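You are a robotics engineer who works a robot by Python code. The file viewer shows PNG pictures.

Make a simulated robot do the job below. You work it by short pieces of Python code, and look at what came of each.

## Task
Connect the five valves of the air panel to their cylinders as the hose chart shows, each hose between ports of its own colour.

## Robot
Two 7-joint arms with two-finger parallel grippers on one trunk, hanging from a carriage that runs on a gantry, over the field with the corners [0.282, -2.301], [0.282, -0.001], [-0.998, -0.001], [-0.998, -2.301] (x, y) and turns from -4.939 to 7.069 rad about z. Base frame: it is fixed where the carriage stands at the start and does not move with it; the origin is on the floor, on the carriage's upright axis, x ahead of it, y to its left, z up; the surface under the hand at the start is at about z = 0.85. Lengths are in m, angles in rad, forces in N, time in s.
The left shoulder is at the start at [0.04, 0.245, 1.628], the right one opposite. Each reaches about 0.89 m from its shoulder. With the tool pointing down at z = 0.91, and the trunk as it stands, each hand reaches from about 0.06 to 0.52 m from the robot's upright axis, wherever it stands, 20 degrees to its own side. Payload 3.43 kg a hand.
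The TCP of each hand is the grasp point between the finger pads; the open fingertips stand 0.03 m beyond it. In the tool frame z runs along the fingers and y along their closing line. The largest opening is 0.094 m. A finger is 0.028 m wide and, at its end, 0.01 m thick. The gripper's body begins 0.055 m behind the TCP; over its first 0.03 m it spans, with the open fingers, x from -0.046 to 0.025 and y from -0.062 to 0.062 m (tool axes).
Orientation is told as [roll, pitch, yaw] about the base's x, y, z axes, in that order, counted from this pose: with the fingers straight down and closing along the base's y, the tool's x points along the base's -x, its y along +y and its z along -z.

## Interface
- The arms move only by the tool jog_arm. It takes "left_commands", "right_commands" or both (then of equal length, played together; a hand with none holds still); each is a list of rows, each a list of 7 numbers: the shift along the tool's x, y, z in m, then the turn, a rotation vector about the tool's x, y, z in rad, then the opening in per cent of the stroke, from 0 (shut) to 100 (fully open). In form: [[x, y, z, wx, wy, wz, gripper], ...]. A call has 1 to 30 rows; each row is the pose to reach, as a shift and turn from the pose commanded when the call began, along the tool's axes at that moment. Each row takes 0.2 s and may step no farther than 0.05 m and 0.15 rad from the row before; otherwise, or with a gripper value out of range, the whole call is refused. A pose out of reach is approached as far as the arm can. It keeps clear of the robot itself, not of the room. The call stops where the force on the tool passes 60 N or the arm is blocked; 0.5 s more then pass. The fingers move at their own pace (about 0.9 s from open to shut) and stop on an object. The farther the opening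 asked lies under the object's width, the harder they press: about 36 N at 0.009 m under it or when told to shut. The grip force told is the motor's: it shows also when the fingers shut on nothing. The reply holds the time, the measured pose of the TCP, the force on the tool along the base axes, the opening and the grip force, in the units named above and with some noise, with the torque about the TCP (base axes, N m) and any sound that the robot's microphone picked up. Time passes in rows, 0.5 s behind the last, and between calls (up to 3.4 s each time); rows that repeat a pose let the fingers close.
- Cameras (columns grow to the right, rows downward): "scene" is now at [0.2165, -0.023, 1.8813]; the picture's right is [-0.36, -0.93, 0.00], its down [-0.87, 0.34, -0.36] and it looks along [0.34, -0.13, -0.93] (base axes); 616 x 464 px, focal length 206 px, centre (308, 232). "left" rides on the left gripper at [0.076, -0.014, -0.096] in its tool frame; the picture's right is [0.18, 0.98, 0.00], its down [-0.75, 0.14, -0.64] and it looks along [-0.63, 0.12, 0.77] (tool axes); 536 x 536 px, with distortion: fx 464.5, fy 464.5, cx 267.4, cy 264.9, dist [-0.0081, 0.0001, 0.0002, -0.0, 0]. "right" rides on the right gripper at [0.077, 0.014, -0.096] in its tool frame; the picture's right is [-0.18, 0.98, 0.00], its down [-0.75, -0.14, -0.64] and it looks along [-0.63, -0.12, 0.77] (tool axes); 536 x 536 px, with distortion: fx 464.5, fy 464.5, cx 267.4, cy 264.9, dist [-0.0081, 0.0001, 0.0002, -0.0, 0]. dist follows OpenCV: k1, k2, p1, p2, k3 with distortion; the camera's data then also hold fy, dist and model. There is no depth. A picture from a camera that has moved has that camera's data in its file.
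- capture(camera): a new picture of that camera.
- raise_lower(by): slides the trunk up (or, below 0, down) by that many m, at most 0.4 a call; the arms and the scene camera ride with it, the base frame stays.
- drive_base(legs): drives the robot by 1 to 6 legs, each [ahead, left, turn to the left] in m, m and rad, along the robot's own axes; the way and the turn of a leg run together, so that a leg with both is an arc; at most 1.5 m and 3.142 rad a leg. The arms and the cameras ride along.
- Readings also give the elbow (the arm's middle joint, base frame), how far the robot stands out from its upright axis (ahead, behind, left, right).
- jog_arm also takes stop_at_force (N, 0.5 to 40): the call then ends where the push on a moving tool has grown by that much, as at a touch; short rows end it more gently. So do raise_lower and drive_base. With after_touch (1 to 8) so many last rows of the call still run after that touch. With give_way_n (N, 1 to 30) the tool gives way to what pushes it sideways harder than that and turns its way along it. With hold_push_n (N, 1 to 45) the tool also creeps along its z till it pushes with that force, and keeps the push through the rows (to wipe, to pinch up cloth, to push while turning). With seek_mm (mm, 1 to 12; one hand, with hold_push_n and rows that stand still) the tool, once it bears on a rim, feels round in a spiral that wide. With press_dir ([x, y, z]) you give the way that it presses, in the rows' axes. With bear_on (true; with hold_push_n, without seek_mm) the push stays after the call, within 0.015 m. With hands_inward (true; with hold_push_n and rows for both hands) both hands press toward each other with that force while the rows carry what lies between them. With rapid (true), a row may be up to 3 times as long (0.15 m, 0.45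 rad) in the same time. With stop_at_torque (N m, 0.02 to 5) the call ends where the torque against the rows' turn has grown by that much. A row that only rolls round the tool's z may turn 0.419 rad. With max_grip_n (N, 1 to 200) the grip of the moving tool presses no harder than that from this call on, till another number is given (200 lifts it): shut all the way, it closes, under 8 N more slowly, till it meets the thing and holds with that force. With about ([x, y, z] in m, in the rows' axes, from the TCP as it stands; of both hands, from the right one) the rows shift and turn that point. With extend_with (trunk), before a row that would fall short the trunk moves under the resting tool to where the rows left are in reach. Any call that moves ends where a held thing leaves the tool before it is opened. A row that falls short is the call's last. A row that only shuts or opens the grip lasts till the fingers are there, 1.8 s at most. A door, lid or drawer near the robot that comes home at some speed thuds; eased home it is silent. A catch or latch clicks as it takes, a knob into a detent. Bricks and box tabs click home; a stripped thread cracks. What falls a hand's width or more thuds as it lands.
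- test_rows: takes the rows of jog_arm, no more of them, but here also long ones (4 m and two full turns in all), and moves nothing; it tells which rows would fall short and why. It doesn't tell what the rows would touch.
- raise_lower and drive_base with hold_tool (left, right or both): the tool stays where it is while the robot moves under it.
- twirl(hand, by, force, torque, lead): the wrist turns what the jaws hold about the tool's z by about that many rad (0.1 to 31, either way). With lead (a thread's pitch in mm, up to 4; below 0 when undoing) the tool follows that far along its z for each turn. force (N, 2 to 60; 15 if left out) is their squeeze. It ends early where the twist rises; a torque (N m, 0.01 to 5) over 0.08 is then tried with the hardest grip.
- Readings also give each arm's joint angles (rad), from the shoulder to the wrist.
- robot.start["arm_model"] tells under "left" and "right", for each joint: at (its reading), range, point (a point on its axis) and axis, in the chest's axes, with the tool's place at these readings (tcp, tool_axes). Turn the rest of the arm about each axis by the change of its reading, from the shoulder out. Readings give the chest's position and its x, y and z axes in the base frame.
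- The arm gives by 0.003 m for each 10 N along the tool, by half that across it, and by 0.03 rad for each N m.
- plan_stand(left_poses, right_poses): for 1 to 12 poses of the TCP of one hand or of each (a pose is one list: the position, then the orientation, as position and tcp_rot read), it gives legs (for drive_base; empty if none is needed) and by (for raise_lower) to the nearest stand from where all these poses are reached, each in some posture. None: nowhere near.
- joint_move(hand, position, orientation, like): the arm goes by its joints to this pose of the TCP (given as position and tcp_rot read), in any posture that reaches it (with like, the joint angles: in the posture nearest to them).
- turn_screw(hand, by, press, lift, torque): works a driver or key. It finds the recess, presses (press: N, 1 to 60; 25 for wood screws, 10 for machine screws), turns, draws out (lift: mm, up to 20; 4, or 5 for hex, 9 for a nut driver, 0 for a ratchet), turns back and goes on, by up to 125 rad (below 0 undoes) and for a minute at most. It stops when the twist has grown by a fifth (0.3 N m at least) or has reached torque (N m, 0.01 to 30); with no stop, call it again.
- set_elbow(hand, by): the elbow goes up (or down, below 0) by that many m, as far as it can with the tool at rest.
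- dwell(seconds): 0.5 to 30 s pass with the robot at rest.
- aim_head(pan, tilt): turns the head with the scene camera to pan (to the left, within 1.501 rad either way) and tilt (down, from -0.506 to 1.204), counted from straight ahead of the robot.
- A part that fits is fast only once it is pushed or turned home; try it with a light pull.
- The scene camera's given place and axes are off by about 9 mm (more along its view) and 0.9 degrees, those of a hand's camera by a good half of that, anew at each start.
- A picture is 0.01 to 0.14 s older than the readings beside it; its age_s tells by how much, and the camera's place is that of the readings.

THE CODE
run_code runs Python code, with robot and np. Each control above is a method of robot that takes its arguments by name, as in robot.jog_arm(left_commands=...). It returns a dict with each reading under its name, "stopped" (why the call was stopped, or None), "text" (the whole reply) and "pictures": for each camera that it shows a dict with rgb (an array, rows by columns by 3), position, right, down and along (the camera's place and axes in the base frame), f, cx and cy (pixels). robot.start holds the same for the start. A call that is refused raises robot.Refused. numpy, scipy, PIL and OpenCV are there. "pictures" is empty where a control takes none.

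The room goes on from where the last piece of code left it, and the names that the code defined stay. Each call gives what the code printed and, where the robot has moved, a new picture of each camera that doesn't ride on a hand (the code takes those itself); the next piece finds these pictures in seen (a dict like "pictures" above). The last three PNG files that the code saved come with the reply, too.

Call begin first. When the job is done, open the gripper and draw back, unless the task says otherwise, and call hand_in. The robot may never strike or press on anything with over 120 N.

Request:
begin()

```text
The code runs in /workdir/runs/start0.
time_s: 0.0
left_position: [0.4548, 0.0922, 1.1398]
left_tcp_rot: [-0.001, -0.003, -0.001]
left_contact_force: [-0.1, -1.4, -0.3]
left_torque: [-0.01, 0.0, 0.0]
left_grip_width: 0.0938
left_grasp_force: 0.1
left_joint angles: [0.136, -0.054, -0.339, 1.6, -0.035, -1.747, 0.379]
left_elbow: [0.1155, 0.2177, 1.2968]
right_position: [0.5084, -0.3117, 1.1657]
right_tcp_rot: [-0.001, -0.001, -0.001]
right_contact_force: [-0.4, -0.4, -0.4]
right_torque: [0.01, 0.0, 0.01]
right_grip_width: 0.0941
right_grasp_force: 0.1
right_joint angles: [0.272, -0.019, 0.267, 1.522, -0.407, -1.798, 0.143]
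right_elbow: [0.1593, -0.2494, 1.3091]
trunk travel left (down, up): [-0.781, 0.0]
robot x, y, heading: [-0.0011, -0.0027, 0.002]
stands out: [0.555, 0.094, 0.307, 0.372]
chest position: [0.0007, -0.0002, 1.629]
chest axes: [[1.0, 0.0, 0.0], [0.0, 1.0, 0.0], [0.0, 0.0, 1.0]]
head pan, tilt: [-0.368, 1.201]
at 0 s; pictures: scene
```

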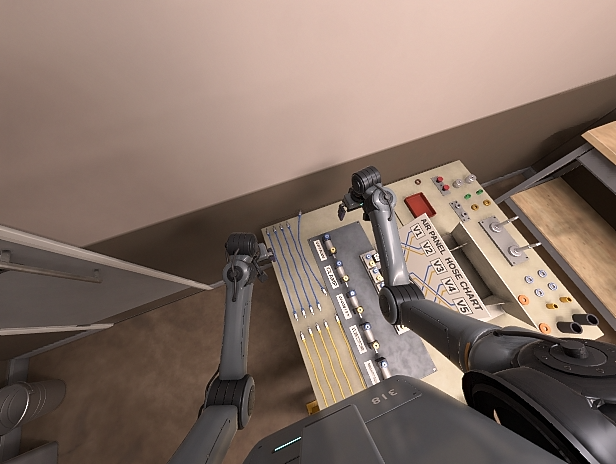

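```python
from PIL import Image
import os, json
print(robot.start.keys())
print(robot.start["arm_model"])
def save(p,name,scale=1):
    im=Image.fromarray(p['rgb'])
    if scale!=1: im=im.resize((int(im.width*scale),int(im.height*scale)),Image.LANCZOS)
    im.save(name)
for c in ['scene','left','right']:
    r=robot.capture(camera=c)
    p=r['pictures'][c]
    print({k:v for k,v in p.items() if k!='rgb'})
    save(p,c+'.png',2)
print(r['text'])
```

```text
dict_keys(['stopped', 'text', 'time_s', 'left_position', 'left_tcp_rot', 'left_contact_force', 'left_torque', 'left_grip_width', 'left_grasp_force', 'left_joint angles', 'left_elbow', 'right_position', 'right_tcp_rot', 'right_contact_force', 'right_torque', 'right_grip_width', 'right_grasp_force', 'right_joint angles', 'right_elbow', 'trunk travel left (down, up)', 'robot x, y, heading', 'stands out', 'chest position', 'chest axes', 'head pan, tilt', 'pictures', 'arm_model'])
{'left': {'at': [0.13596, -0.05498, -0.33929, 1.60082, -0.03508, -1.74725, 0.37804], 'range': [[-1.15192, 2.96706], [-0.40143, 2.56563], [-2.56563, 2.56563], [0.03491, 2.51327], [-1.46608, 1.46608], [-2.00713, 2.00713], [-3.00197, 3.00197]], 'point': [[0.04, 0.1732, 0.0], [0.04, 0.2462, 0.0], [0.0538, 0.2406, -0.1005], [0.115, 0.2172, -0.3306], [0.3826, 0.1216, -0.3117], [0.4541, 0.0932, -0.298], [0.4541, 0.0932, -0.353]], 'axis': [[0.0, -1.0, 0.0], [0.9908, 0.0, 0.1356], [-0.1354, 0.0549, 0.9893], [-0.3368, -0.9416, 0.0062], [-0.1632, 0.0648, 0.9845], [-0.3691, -0.9294, 0.0], [-0.0001, 0.0, 1.0]], 'slides': [False, False, False, False, False, False, False], 'tcp': [0.4541, 0.0932, -0.488], 'tool_axes': [[-1.0, 0.0, -0.0001], [0.0, 1.0, 0.0], [0.0001, 0.0, -1.0]]}, 'right': {'at': [0.27227, -0.01937, 0.26704, 1.52193, -0.40614, -1.79804, 0.14382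], 'range': [[-1.15192, 2.96706], [-0.40143, 2.56563], [-2.56563, 2.56563], [0.03491, 2.51327], [-1.46608, 1.46608], [-2.00713, 2.00713], [-3.00197, 3.00197]], 'point': [[0.04, -0.1732, 0.0], [0.04, -0.2462, 0.0], [0.0673, -0.2442, -0.0979], [0.1602, -0.2479, -0.3183], [0.4339, -0.3212, -0.2902], [0.5092, -0.3103, -0.2726], [0.5093, -0.3103, -0.3276]], 'axis': [[0.0, -1.0, 0.0], [-0.9632, 0.0, -0.2688], [0.2688, 0.0194, -0.963], [-0.2491, -0.9644, -0.0889], [0.2229, 0.0323, -0.9743], [0.1434, -0.9897, 0.0], [0.0, 0.0, -1.0]], 'slides': [False, False, False, False, False, False, False], 'tcp': [0.5093, -0.3103, -0.4626], 'tool_axes': [[-1.0, -0.0001, 0.0], [-0.0001, 1.0, 0.0], [0.0, 0.0, -1.0]]}}
{'position': array([ 0.2165, -0.023 ,  1.8813]), 'right': array([-0.3595, -0.9331,  0.    ]), 'down': array([-0.8697,  0.3351, -0.3624]), 'along': array([ 0.3381, -0.1303, -0.932 ]), 'f': 206.4, 'cx': 308.0, 'cy': 232.0, 'age_s': 0.024}
{'position': array([0.3779, 0.0775, 1.2369]), 'right': array([-0.1843,  0.9829, -0.0011]), 'down': array([0.7528, 0.1419, 0.6428]), 'along': array([ 0.6319,  0.1177, -0.766 ]), 'f': 464.5, 'cx': 267.4, 'cy': 264.9, 'fy': 464.5, 'dist': array([-0.0081,  0.0001,  0.0002, -0.    ,  0.    ]), 'model': 'radial', 'age_s': 0.043}
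{'position': array([ 0.4319, -0.297 ,  1.2605]), 'right': array([ 1.839e-01,  9.829e-01, -7.000e-04]), 'down': array([ 0.7534, -0.1404,  0.6423]), 'along': array([ 0.6313, -0.1188, -0.7664]), 'f': 464.5, 'cx': 267.4, 'cy': 264.9, 'fy': 464.5, 'dist': array([-0.0081,  0.0001,  0.0002, -0.    ,  0.    ]), 'model': 'radial', 'age_s': 0.051}
taken
at 0 s; pictures: scene.png, left.png, right.png
```

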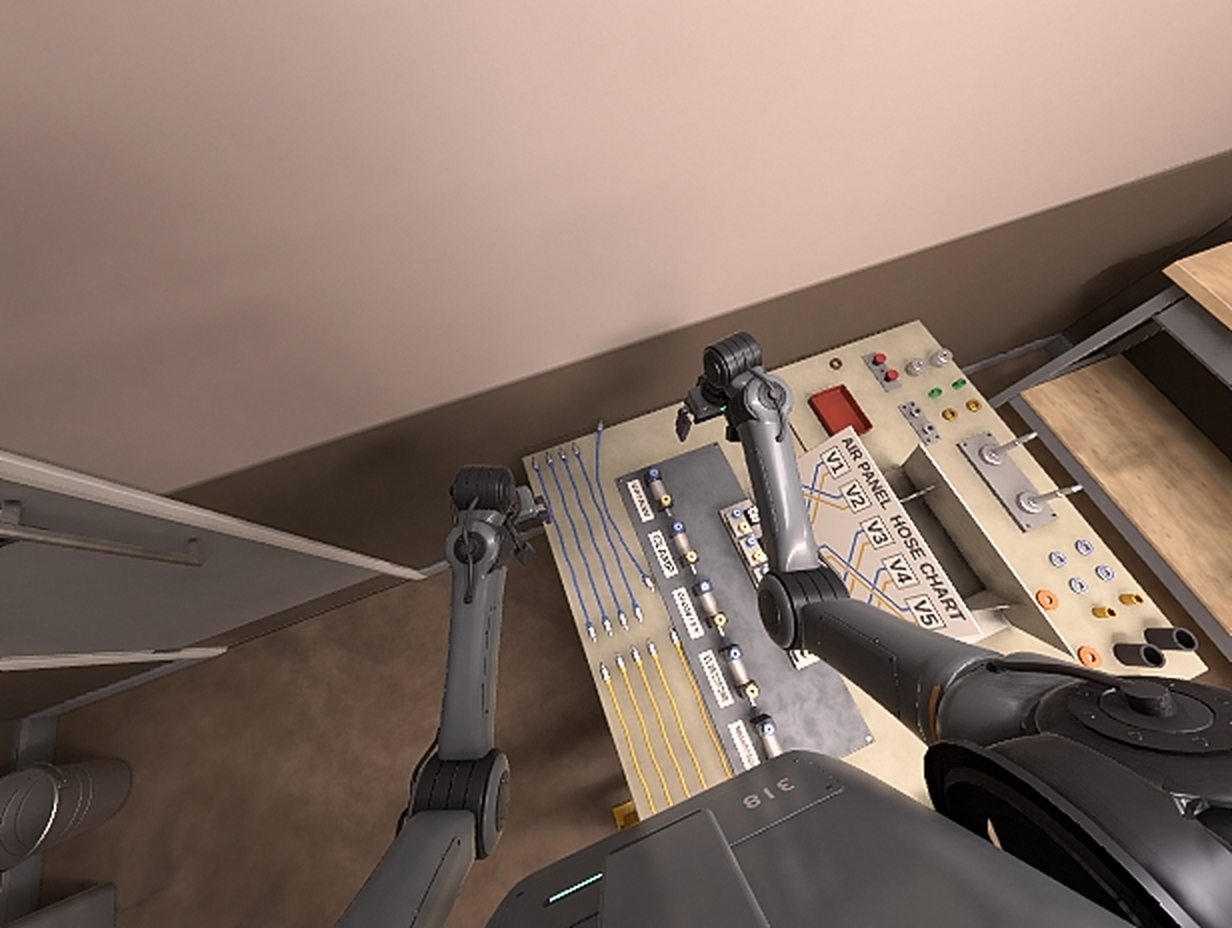

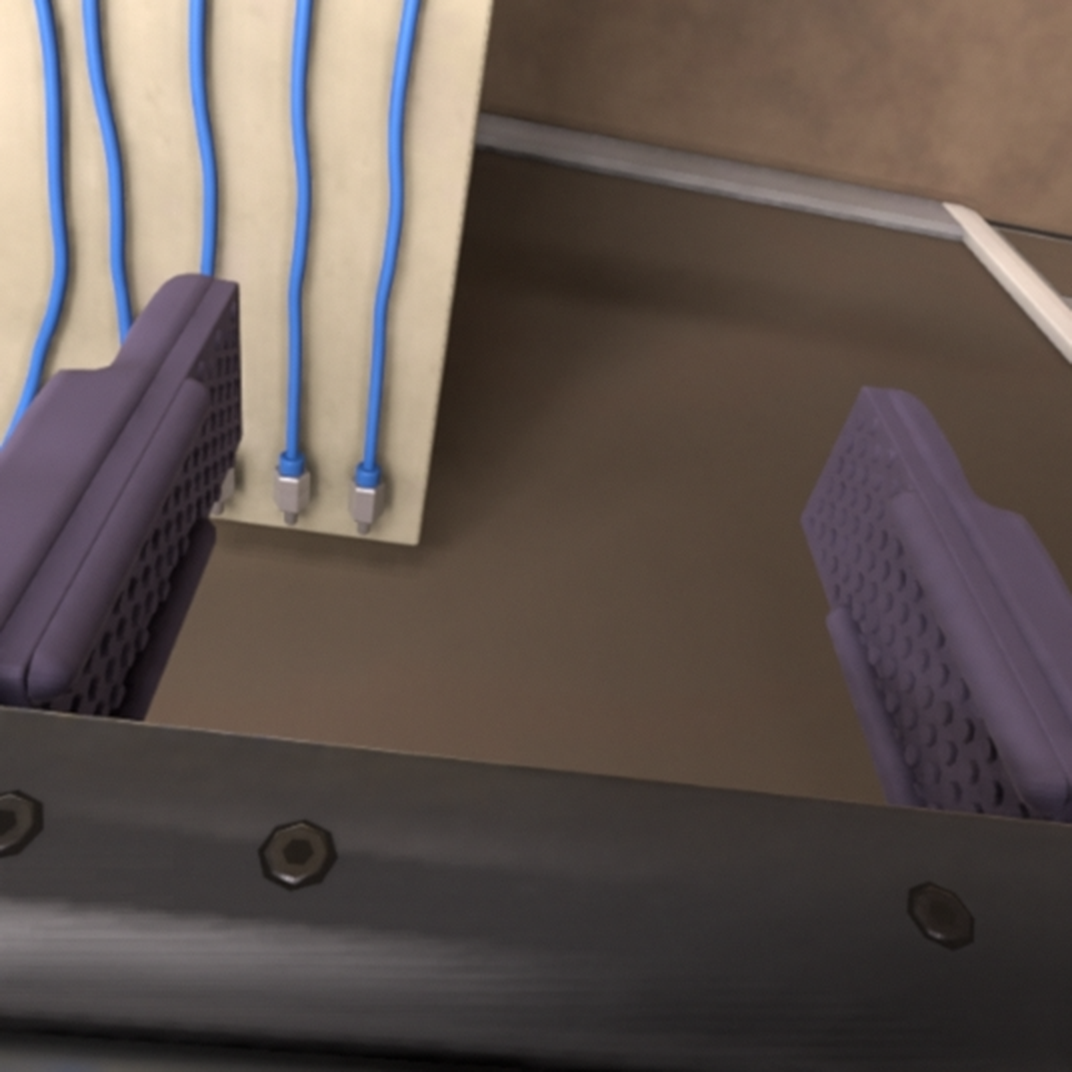

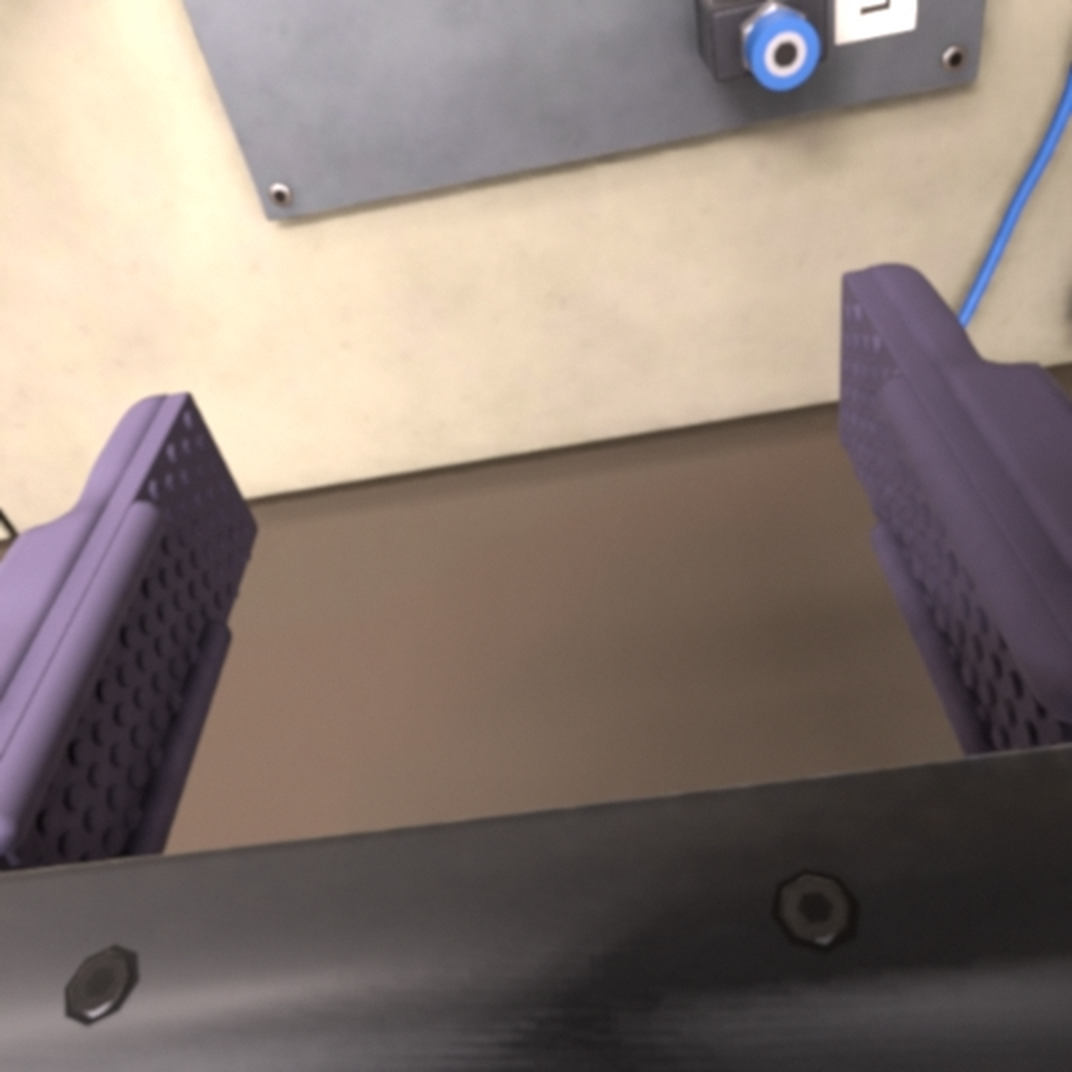

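```python
import cv2
from scipy.spatial.transform import Rotation as Rot
def ray(p,u,v):
    x=(u-p['cx'])/p['f']; y=(v-p['cy'])/p.get('fy',p['f'])
    if 'dist' in p:
        K=np.array([[p['f'],0,p['cx']],[0,p['fy'],p['cy']],[0,0,1]])
        x,y=cv2.undistortPoints(np.array([[[u,v]]],float),K,np.array(p['dist']))[0,0]
    d=x*p['right']+y*p['down']+p['along']
    return d/np.linalg.norm(d)
def onz(p,u,v,z):
    d=ray(p,u,v); return p['position']+d*(z-p['position'][2])/d[2]
def proj(p,P):
    P=np.asarray(P,float); q=P-p['position']
    x=q@p['right']; y=q@p['down']; z=q@p['along']
    x=x/z; y=y/z
    if 'dist' in p:
        k1,k2,p1,p2,k3=p['dist']; r2=x*x+y*y
        s=1+k1*r2+k2*r2*r2
        x,y=x*s+2*p1*x*y+p2*(r2+2*x*x), y*s+p1*(r2+2*y*y)+2*p2*x*y
    return np.stack([x*p['f']+p['cx'],y*p.get('fy',p['f'])+p['cy']],-1)
def ortho(p,z,xr,yr,res=0.001,grid=0.05,name=None):
    # view as from +y side: picture right = -x, picture up = -y
    xs=np.arange(xr[1],xr[0],-res); ys=np.arange(yr[0],yr[1],res)
    X,Y=np.meshgrid(xs,ys); P=np.stack([X,Y,np.full_like(X,z)],-1)
    uv=proj(p,P).astype(np.float32)
    im=cv2.remap(p['rgb'],uv[...,0],uv[...,1],cv2.INTER_CUBIC)
    im[((P-p['position'])@p['along'])<0]=0
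    im=np.ascontiguousarray(im)
    if grid:
        for gx in np.arange(np.ceil(xr[0]/grid)*grid,xr[1],grid):
            c=int(round((xr[1]-gx)/res)); cv2.line(im,(c,0),(c,8),(255,0,0),1); cv2.putText(im,'%.2f'%gx,(c-15,20),0,0.35,(255,0,0),1)
            for gy in np.arange(np.ceil(yr[0]/grid)*grid,yr[1],grid):
                rr=int(round((gy-yr[0])/res)); cv2.circle(im,(c,rr),1,(255,0,0),-1)
        for gy in np.arange(np.ceil(yr[0]/grid)*grid,yr[1],grid):
            rr=int(round((gy-yr[0])/res)); cv2.line(im,(0,rr),(8,rr),(255,0,0),1); cv2.putText(im,'%.2f'%gy,(10,rr+4),0,0.35,(255,0,0),1)
    if name: Image.fromarray(im).save(name)
    return im
p=robot.capture(camera='scene')['pictures']['scene']
ortho(p,0.85,(-0.4,0.8),(-1.2,0.2),0.0012,0.1,'o.png')
```

```text
at 0 s; pictures: o.png
```

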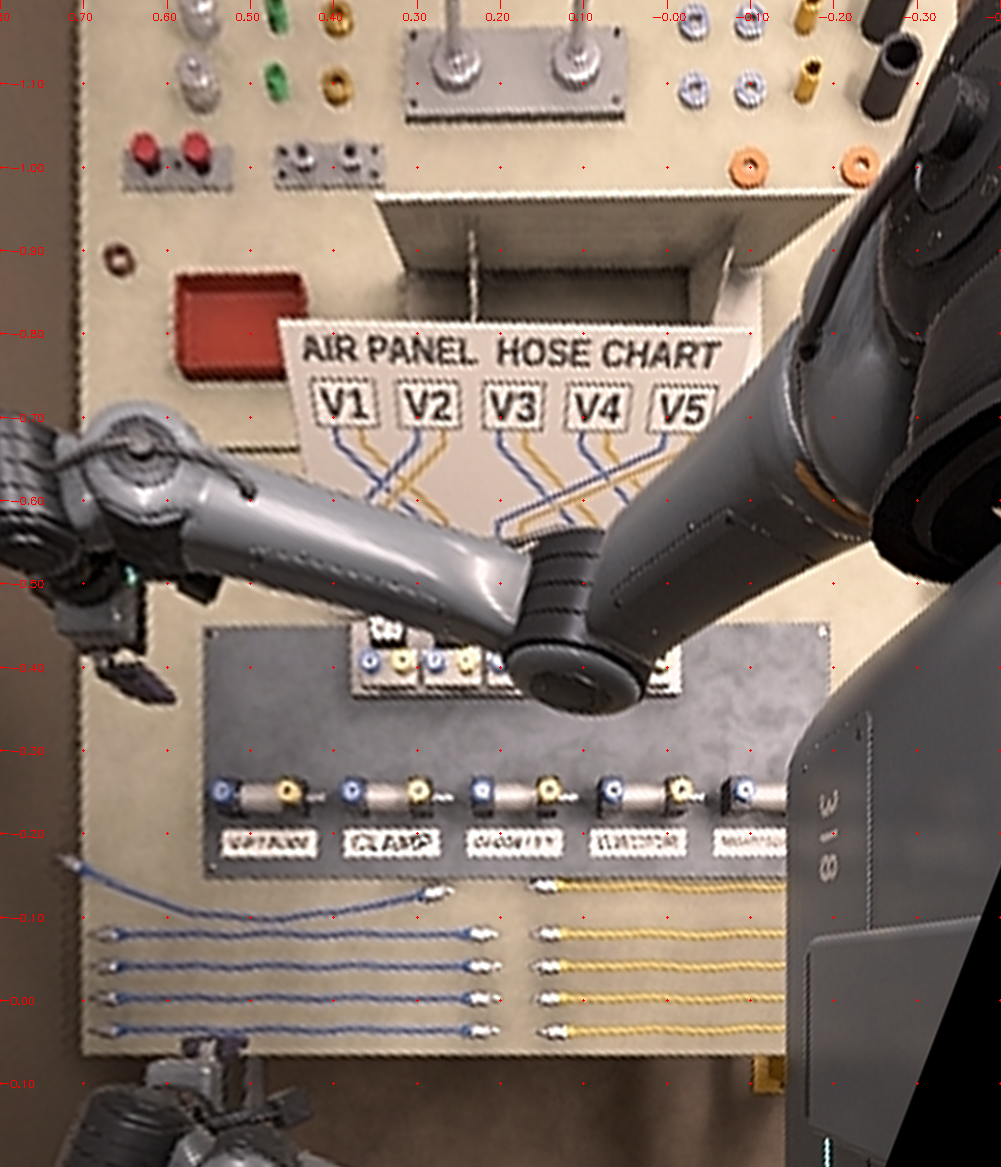

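```python
R0=np.diag([-1.,1,-1])
def rpy2R(r): return Rot.from_euler('xyz',r).as_matrix()@R0
def R2rpy(R): return Rot.from_matrix(R@R0.T).as_euler('xyz')
S={'last':robot.start}
def upd(r):
    S['last']=r; return r
def pose(h,r=None):
    r=r or S['last']; return np.array(r[h+'_position']), rpy2R(r[h+'_tcp_rot'])
def cap(c):
    return robot.capture(camera=c)['pictures'][c]
for i,(pan,tilt) in enumerate([(-1.5,1.2),(-1.5,0.5),(1.2,0.7)]):
    r=upd(robot.aim_head(pan=pan,tilt=tilt))
    p=cap('scene'); save(p,'s%d.png'%i,2); S['s%d'%i]=p
print(r['text'])
```

```text
time_s: 6.0
left_position: [0.4548, 0.0922, 1.1398]
left_tcp_rot: [-0.001, -0.003, -0.001]
left_contact_force: [0.3, 0.5, -0.1]
left_torque: [-0.01, -0.01, 0.02]
left_grip_width: 0.0938
left_grasp_force: 0.1
left_joint angles: [0.136, -0.054, -0.339, 1.6, -0.035, -1.747, 0.379]
left_elbow: [0.1155, 0.2177, 1.2968]
right_position: [0.5084, -0.3117, 1.1657]
right_tcp_rot: [-0.001, -0.001, -0.001]
right_contact_force: [-0.2, 0.0, -0.1]
right_torque: [-0.03, 0.03, 0.0]
right_grip_width: 0.0941
right_grasp_force: 0.1
right_joint angles: [0.272, -0.019, 0.267, 1.522, -0.407, -1.798, 0.143]
right_elbow: [0.1593, -0.2494, 1.3091]
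trunk travel left (down, up): [-0.781, 0.0]
robot x, y, heading: [-0.0011, -0.0027, 0.002]
stands out: [0.555, 0.094, 0.307, 0.372]
chest position: [0.0007, -0.0002, 1.629]
chest axes: [[1.0, 0.0, 0.0], [0.0, 1.0, 0.0], [0.0, 0.0, 1.0]]
head pan, tilt: [1.201, 0.702]
at 6 s; pictures: scene, s0.png, s1.png, s2.png
```

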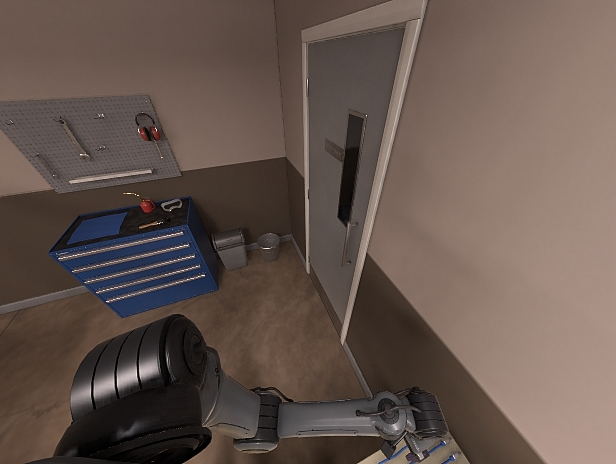

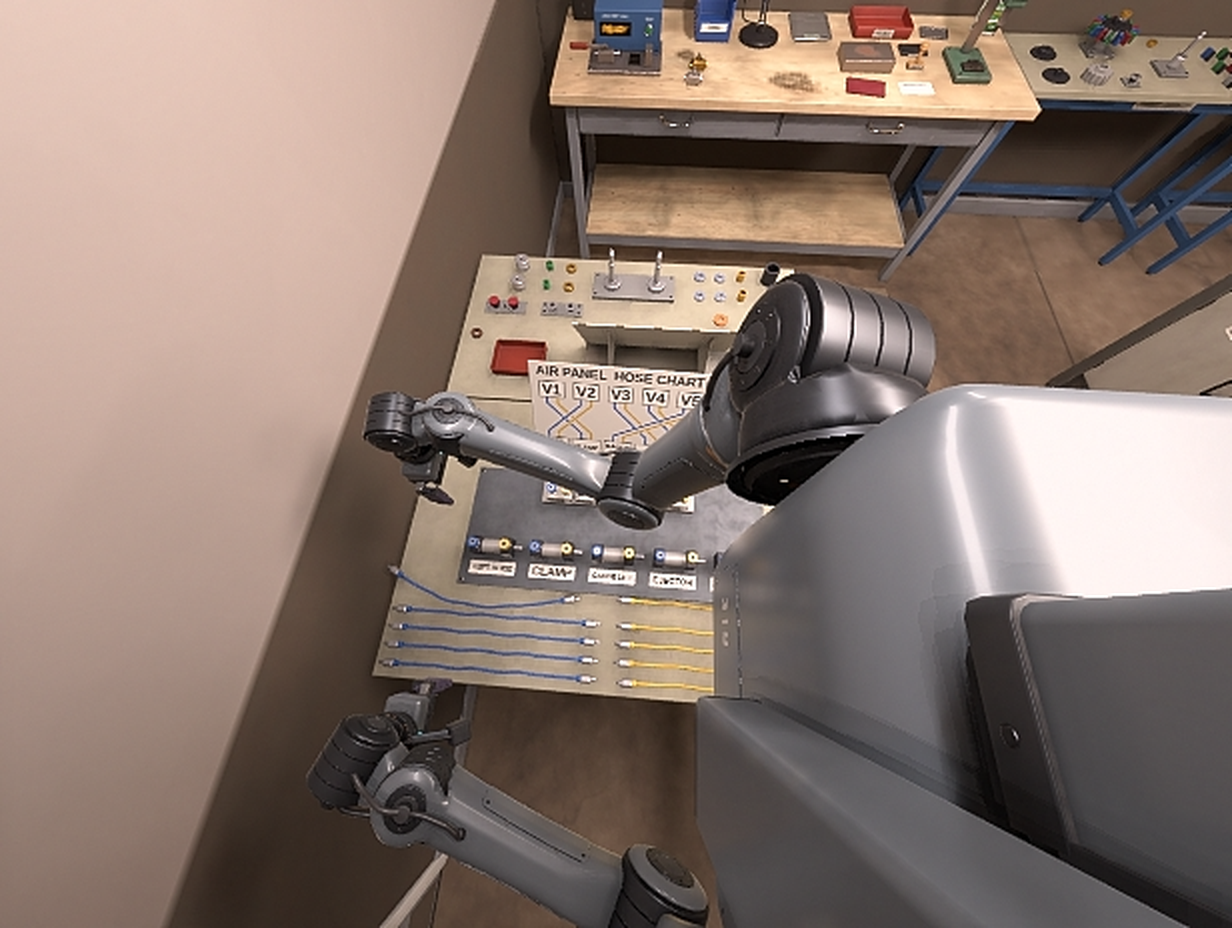

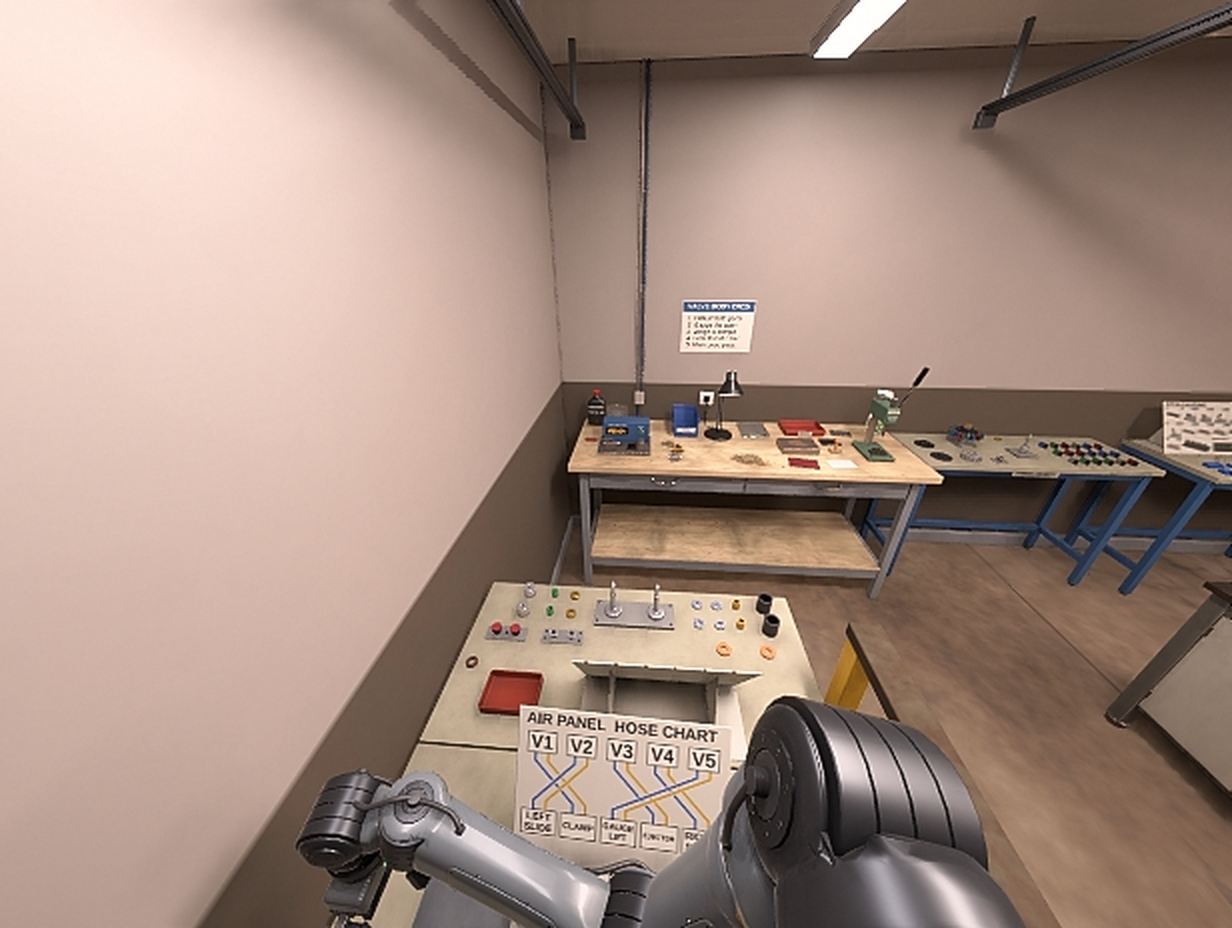

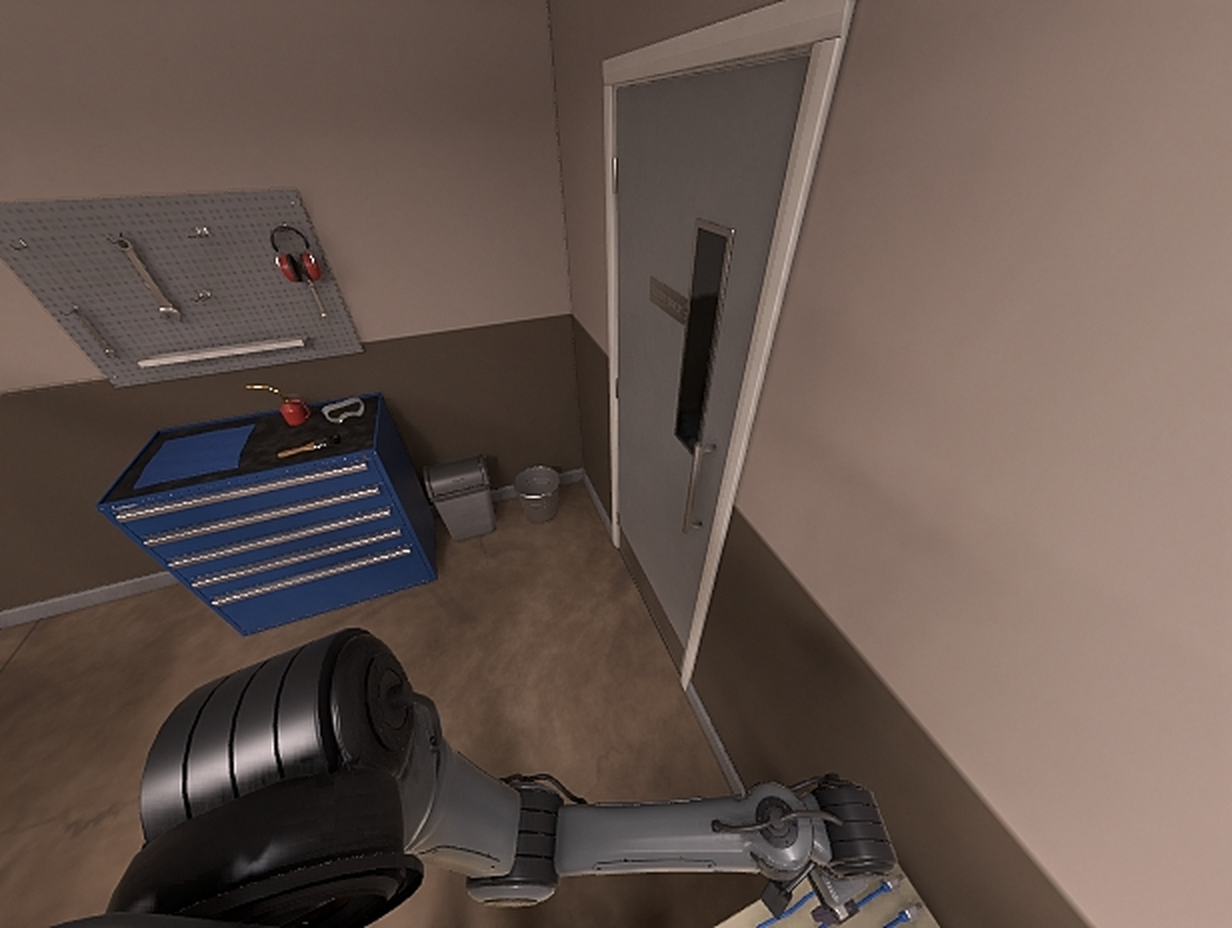

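```python
print('wall',onz(S['s2'],690/2,692/2,0),onz(S['s2'],736/2,785/2,0),onz(S['s0'],548/2,252/2,0))
G={'left':100.,'right':100.}
CMD={h:pose(h) for h in ('left','right')}
def rows_to(h,P,R,g=None,step=0.04,astep=0.12,n=None,start=None):
    p0,Rs=start or CMD[h]
    d=Rs.T@(np.array(P,float)-p0); w=Rot.from_matrix(Rs.T@R).as_rotvec()
    if n is None: n=max(1,int(np.ceil(np.linalg.norm(d)/step)),int(np.ceil(np.linalg.norm(w)/astep)))
    g=G[h] if g is None else g
    return [list(d*k/n)+list(w*k/n)+[g] for k in range(1,n+1)]
def brief(r,hs=('left','right')):
    for h in hs:
        print(h,'pos',r[h+'_position'],'rot',r[h+'_tcp_rot'],'F',r[h+'_contact_force'],'T',r[h+'_torque'],'w',r[h+'_grip_width'],'gf',r[h+'_grasp_force'])
    if r['stopped']: print('STOPPED',r['stopped'])
def sync():
    for h in ('left','right'): CMD[h]=pose(h)
a=rows_to('left',[0.36,0.22,1.27],rpy2R([0,0,0]),n=8); b=rows_to('right',[0.36,-0.22,1.27],rpy2R([0,0,0]),n=8)
print(robot.test_rows(left_commands=a,right_commands=b)['text'])
r=upd(robot.jog_arm(left_commands=a,right_commands=b)); print(r['text']); sync()
```

```text
wall [0.76100357 0.65448443 0.        ] [0.76175495 0.30315058 0.        ] [ 7.34045445e-01 -2.14703549e+00  2.22044605e-16]
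left hand would fall short: row 4, 5, 6, 7, 8 (row 4: the arm would meet the robot's body; short by 0.015 m and 0.0 rad; another posture of the arm reaches the last pose; with extend_with the robot looks for a place from which the rows are in reach)
right hand would fall short: row 1, 2, 3, 4, 5, 6, 7, 8 (row 1: the arm would meet the robot's body; short by 0.025 m and 0.0 rad; another posture of the arm reaches the last pose; with extend_with the robot looks for a place from which the rows are in reach)
time_s: 7.2
left_position: [0.4416, 0.1085, 1.1567]
left_tcp_rot: [-0.002, -0.005, -0.001]
left_contact_force: [0.2, 0.0, 0.3]
left_torque: [0.08, -0.01, 0.02]
left_grip_width: 0.0938
left_grasp_force: 0.2
left_joint angles: [0.087, -0.094, -0.211, 1.688, -0.323, -1.803, 0.534]
left_elbow: [0.0998, 0.2057, 1.2964]
right_position: [0.5084, -0.3118, 1.1657]
right_tcp_rot: [-0.001, -0.001, -0.001]
right_contact_force: [-0.6, 0.0, 1.2]
right_torque: [-0.02, 0.02, 0.01]
right_grip_width: 0.0941
right_grasp_force: 0.1
right_joint angles: [0.272, -0.019, 0.267, 1.52, -0.407, -1.798, 0.143]
right_elbow: [0.1593, -0.2494, 1.3091]
right hand out of reach, approached as far as the arm can: row 1 (row 1: the arm would meet the robot's body; short by 0.025 m and 0.0 rad)
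left joints allow a turn about the tool's z of: [0.349, -3.491]
right joints allow a turn about the tool's z of: [4.014, 0.0]
trunk travel left (down, up): [-0.781, 0.0]
robot x, y, heading: [-0.0011, -0.0027, 0.002]
stands out: [0.555, 0.094, 0.309, 0.372]
chest position: [0.0008, -0.0003, 1.6293]
chest axes: [[1.0, 0.0, 0.0001], [0.0, 1.0, -0.0001], [-0.0001, 0.0001, 1.0]]
head pan, tilt: [1.201, 0.702]
at 7 s; pictures: scene
```

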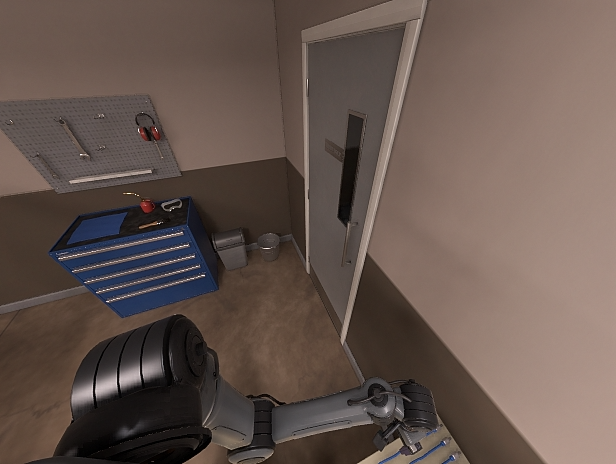

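```python
r=upd(robot.drive_base(legs=[[0,0,-np.pi/2]])); print(r['text'])
r=upd(robot.drive_base(legs=[[0,0.17,0]])); 
r=upd(robot.aim_head(pan=0,tilt=1.2)); print(r['text']); sync()
p=cap('scene'); S['s3']=p; save(p,'s.png',2)
ortho(p,0.85,(-0.45,0.8),(-0.9,0.15),0.001,0.1,'o.png')
```

```text
time_s: 11.2
left_position: [0.1153, -0.4419, 1.1542]
left_tcp_rot: [-0.001, -0.001, -1.558]
left_contact_force: [-0.2, 0.5, -0.1]
left_torque: [0.02, 0.01, -0.02]
left_grip_width: 0.0938
left_grasp_force: 0.0
left_joint angles: [0.089, -0.094, -0.213, 1.686, -0.321, -1.805, 0.536]
left_elbow: [0.2088, -0.0982, 1.2939]
right_position: [-0.3045, -0.5138, 1.1656]
right_tcp_rot: [0.0, -0.001, -1.559]
right_contact_force: [-0.5, 0.1, -0.8]
right_torque: [-0.03, 0.03, 0.0]
right_grip_width: 0.0941
right_grasp_force: 0.0
right_joint angles: [0.272, -0.019, 0.269, 1.522, -0.407, -1.796, 0.143]
right_elbow: [-0.2472, -0.1647, 1.31]
trunk travel left (down, up): [-0.781, 0.0]
robot x, y, heading: [0.0021, 0.0014, -1.559]
stands out: [0.555, 0.094, 0.308, 0.373]
chest position: [0.0005, -0.0002, 1.6293]
chest axes: [[0.0125, -0.9999, 0.0], [0.9999, 0.0125, -0.0003], [0.0003, 0.0, 1.0]]
head pan, tilt: [1.201, 0.702]
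time_s: 14.7
left_position: [0.285, -0.4427, 1.1556]
left_tcp_rot: [-0.001, -0.001, -1.558]
left_contact_force: [0.1, 0.4, 0.1]
left_torque: [-0.03, 0.02, -0.03]
left_grip_width: 0.0938
left_grasp_force: 0.0
left_joint angles: [0.089, -0.094, -0.213, 1.686, -0.321, -1.805, 0.534]
left_elbow: [0.3766, -0.0997, 1.2973]
right_position: [-0.1349, -0.5133, 1.1646]
right_tcp_rot: [0.0, -0.001, -1.559]
right_contact_force: [-0.6, 0.1, 0.8]
right_torque: [-0.01, -0.01, -0.03]
right_grip_width: 0.0941
right_grasp_force: 0.1
right_joint angles: [0.272, -0.019, 0.267, 1.522, -0.407, -1.798, 0.143]
right_elbow: [-0.0761, -0.1619, 1.311]
trunk travel left (down, up): [-0.781, 0.0]
robot x, y, heading: [0.1697, -0.0011, -1.558]
stands out: [0.555, 0.094, 0.309, 0.372]
chest position: [0.1694, -0.0009, 1.6281]
chest axes: [[0.0125, -0.9999, 0.0], [0.9999, 0.0125, 0.0], [0.0, 0.0, 1.0]]
head pan, tilt: [0.0, 1.201]
at 15 s; pictures: scene, s.png, o.png
```

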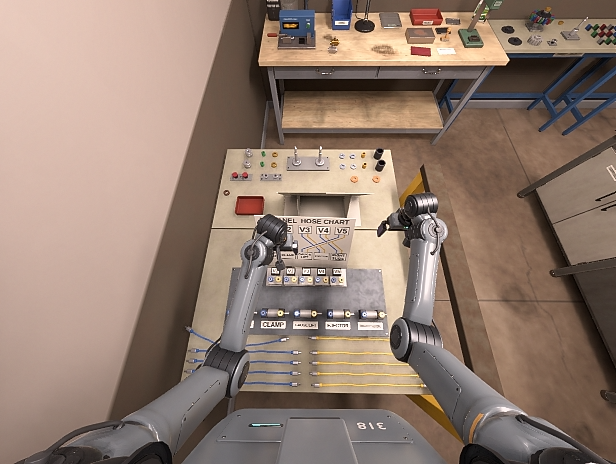

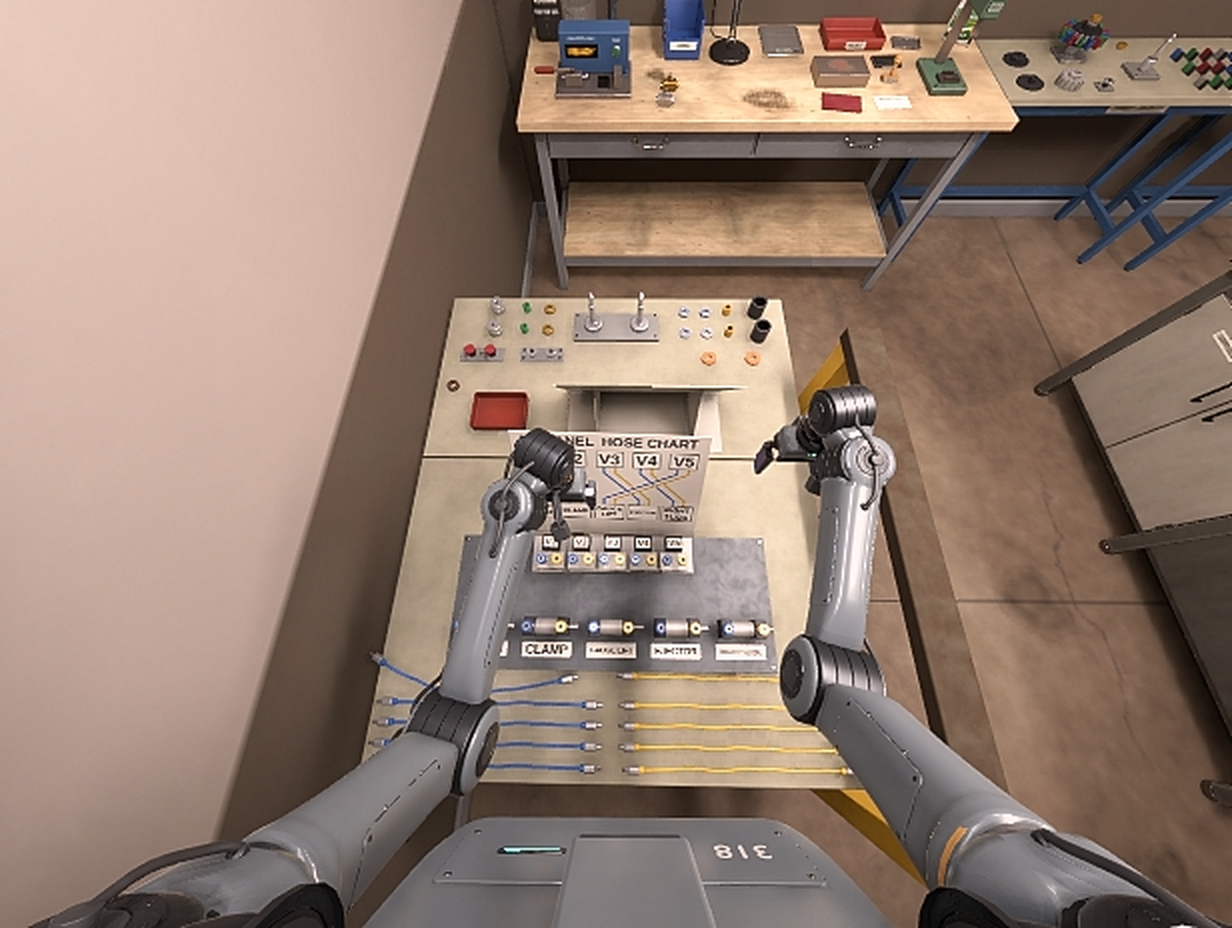

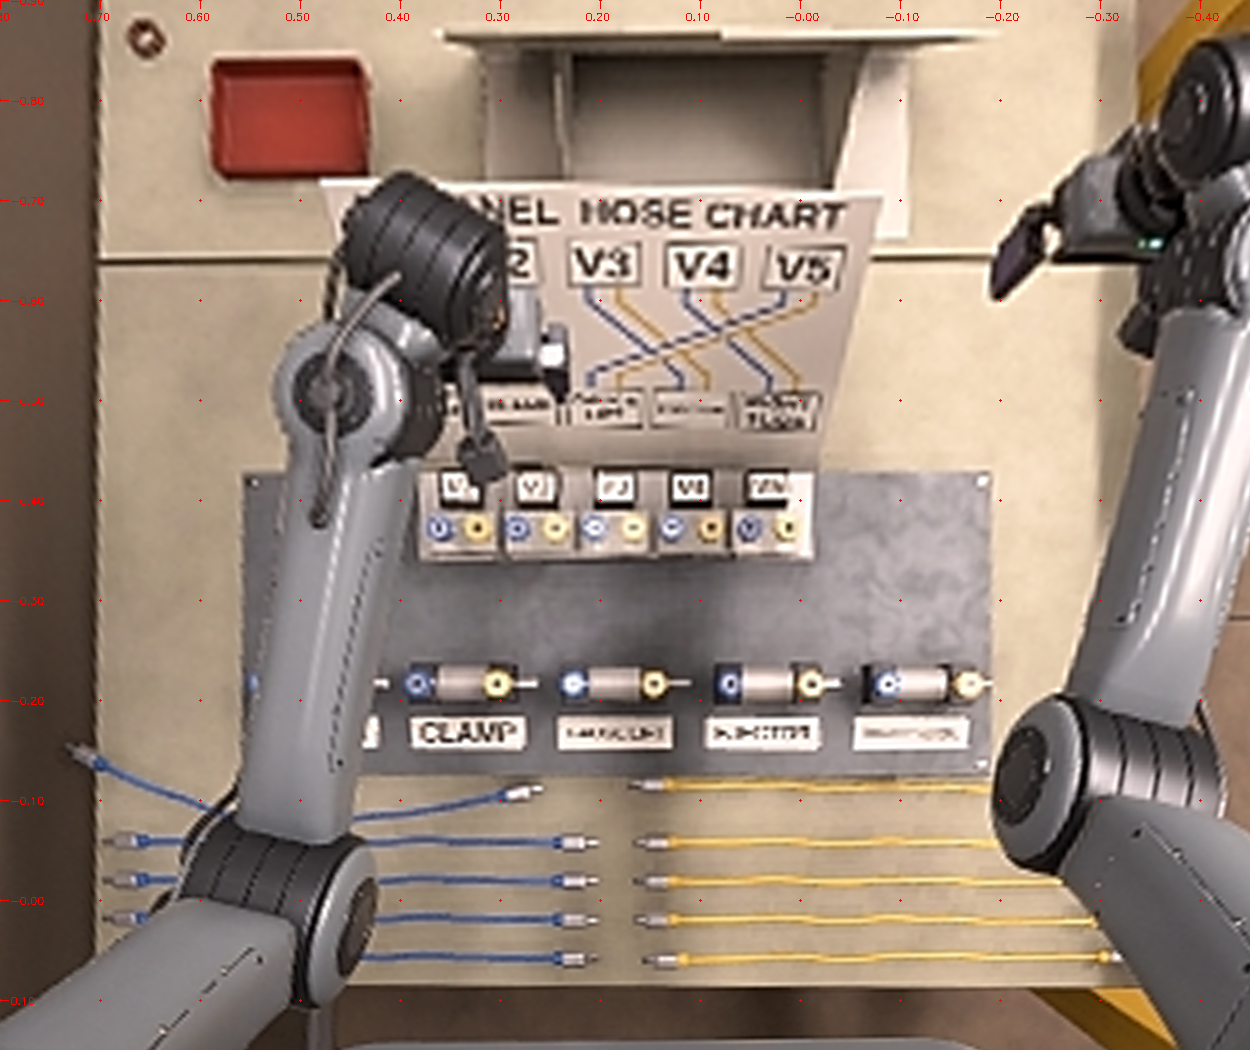

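```python
for c in ['left','right']:
    p=cap(c); save(p,c+'.png',2)
```

```text
at 15 s; pictures: left.png, right.png
```

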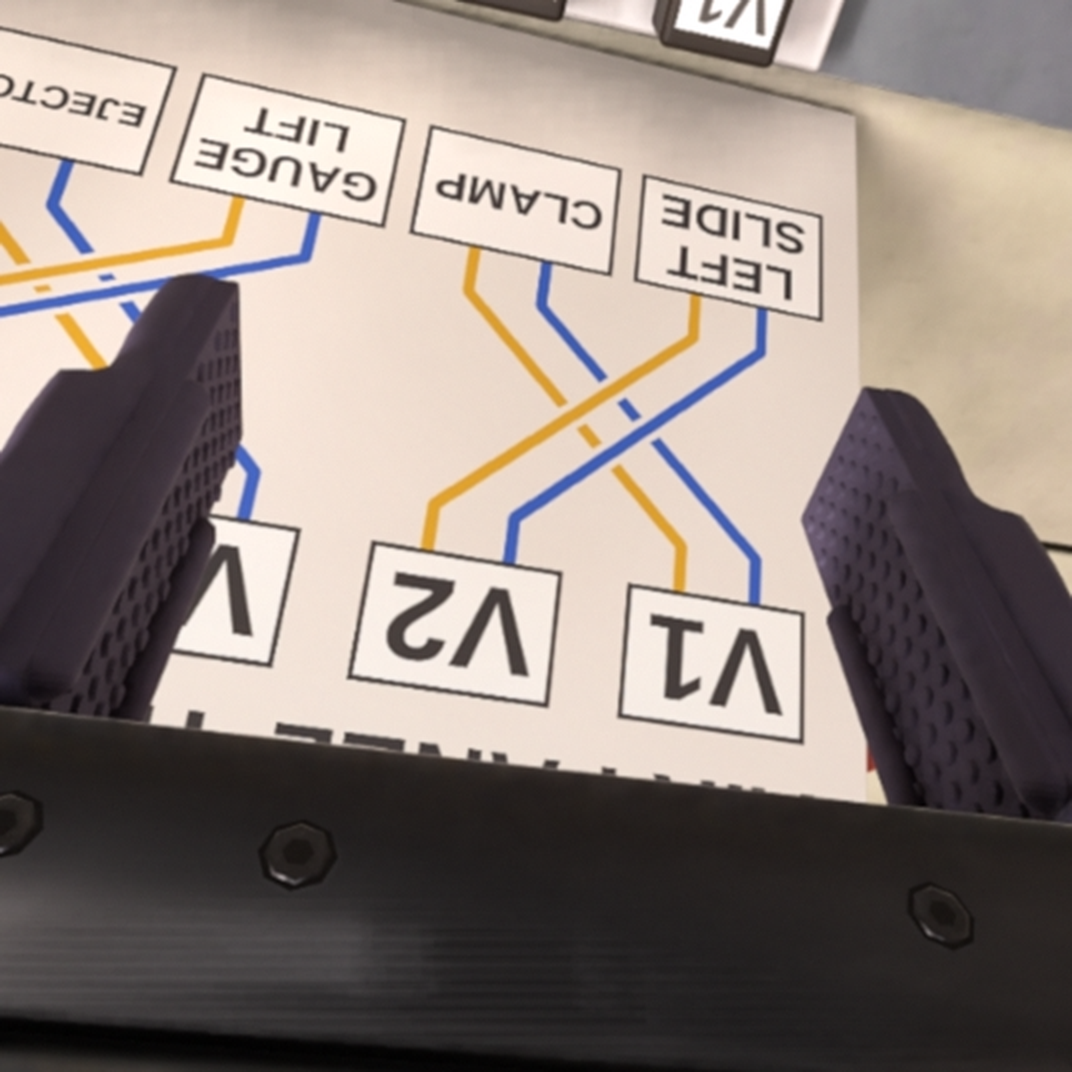

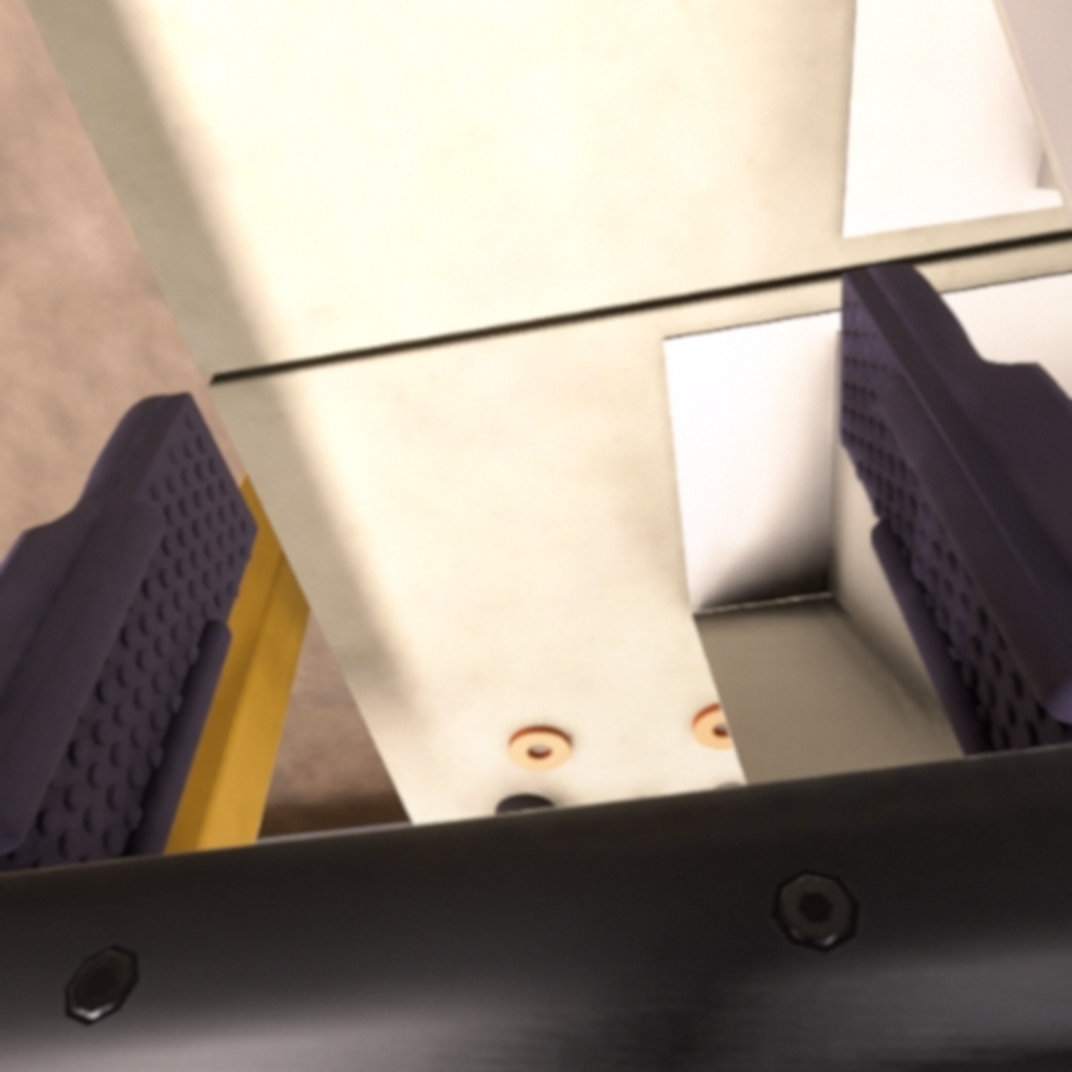

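```python
AM=robot.start['arm_model']
from scipy.optimize import least_squares
def fk(h,q,full=False):
    m=AM[h]; R=np.eye(3); t=np.zeros(3); pts=[]
    for i in range(7):
        a=np.array(m['axis'][i]); a=a/np.linalg.norm(a); pt=np.array(m['point'][i])
        pts.append(R@pt+t)
        Ri=Rot.from_rotvec(a*(q[i]-m['at'][i])).as_matrix()
        t=R@(pt-Ri@pt)+t; R=R@Ri
    P=R@np.array(m['tcp'])+t; Rt=R@np.array(m['tool_axes']).T
    return (P,Rt,pts) if full else (P,Rt)
def chest(r=None):
    r=r or S['last']; return np.array(r['chest position']),np.array(r['chest axes']).T
r=S['last']
for h in ('left','right'):
    P,Rt=fk(h,r[h+'_joint angles']); c,Rc=chest()
    print(c+Rc@P,R2rpy(Rc@Rt),r[h+'_position'],r[h+'_tcp_rot'])
    c=np.array(r['chest position']);Rc=np.array(r['chest axes']); print(c+Rc@P,R2rpy(Rc@Rt))
def goto(h,P,R,g=None,step=0.04,astep=0.12,test=True,hold=0,quiet=False,**kw):
    if g is not None: G[h]=g
    rows=rows_to(h,P,R,step=step,astep=astep,start=pose(h))
    if len(rows)+hold>30:
        p0,Rs=pose(h); w=Rot.from_matrix(Rs.T@R).as_rotvec()
        r=goto(h,(p0+np.array(P))/2,Rs@Rot.from_rotvec(w/2).as_matrix(),None,step,astep,test,0,True,**kw)
        if r is None or r['stopped']: return r
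        return goto(h,P,R,None,step,astep,test,hold,quiet,**kw)
    rows+= [rows[-1]]*hold
    if test:
        t=robot.test_rows(**{h+'_commands':rows})['text']
        if 'short' in t:
            print('TEST:',t); return None
    r=upd(robot.jog_arm(**{h+'_commands':rows},**kw))
    if not quiet or r['stopped']: brief(r,(h,))
    return r
print(robot.test_rows(left_commands=[[0,0,0.01,0,0,0,100]]))
```

```text
[ 0.28437357 -0.441865    1.15535905] [ 7.80588741e-04  1.75411295e-04 -1.55822950e+00] [0.285, -0.4427, 1.1556] [-0.001, -0.001, -1.558]
[0.06548586 0.44280137 1.15535905] [7.80588741e-04 1.75411295e-04 1.55836195e+00]
[-0.13467604 -0.51391404  1.16542189] [-5.70266960e-04  1.35273018e-04 -1.55660492e+00] [-0.1349, -0.5133, 1.1646] [0.0, -0.001, -1.559]
[0.48620564 0.50435224 1.16542189] [-5.70266960e-04  1.35273018e-04  1.55998653e+00]
{'stopped': None, 'text': 'every row is in reach', 'every row is in reach': '', 'pictures': {}}
at 15 s; pictures: scene
```

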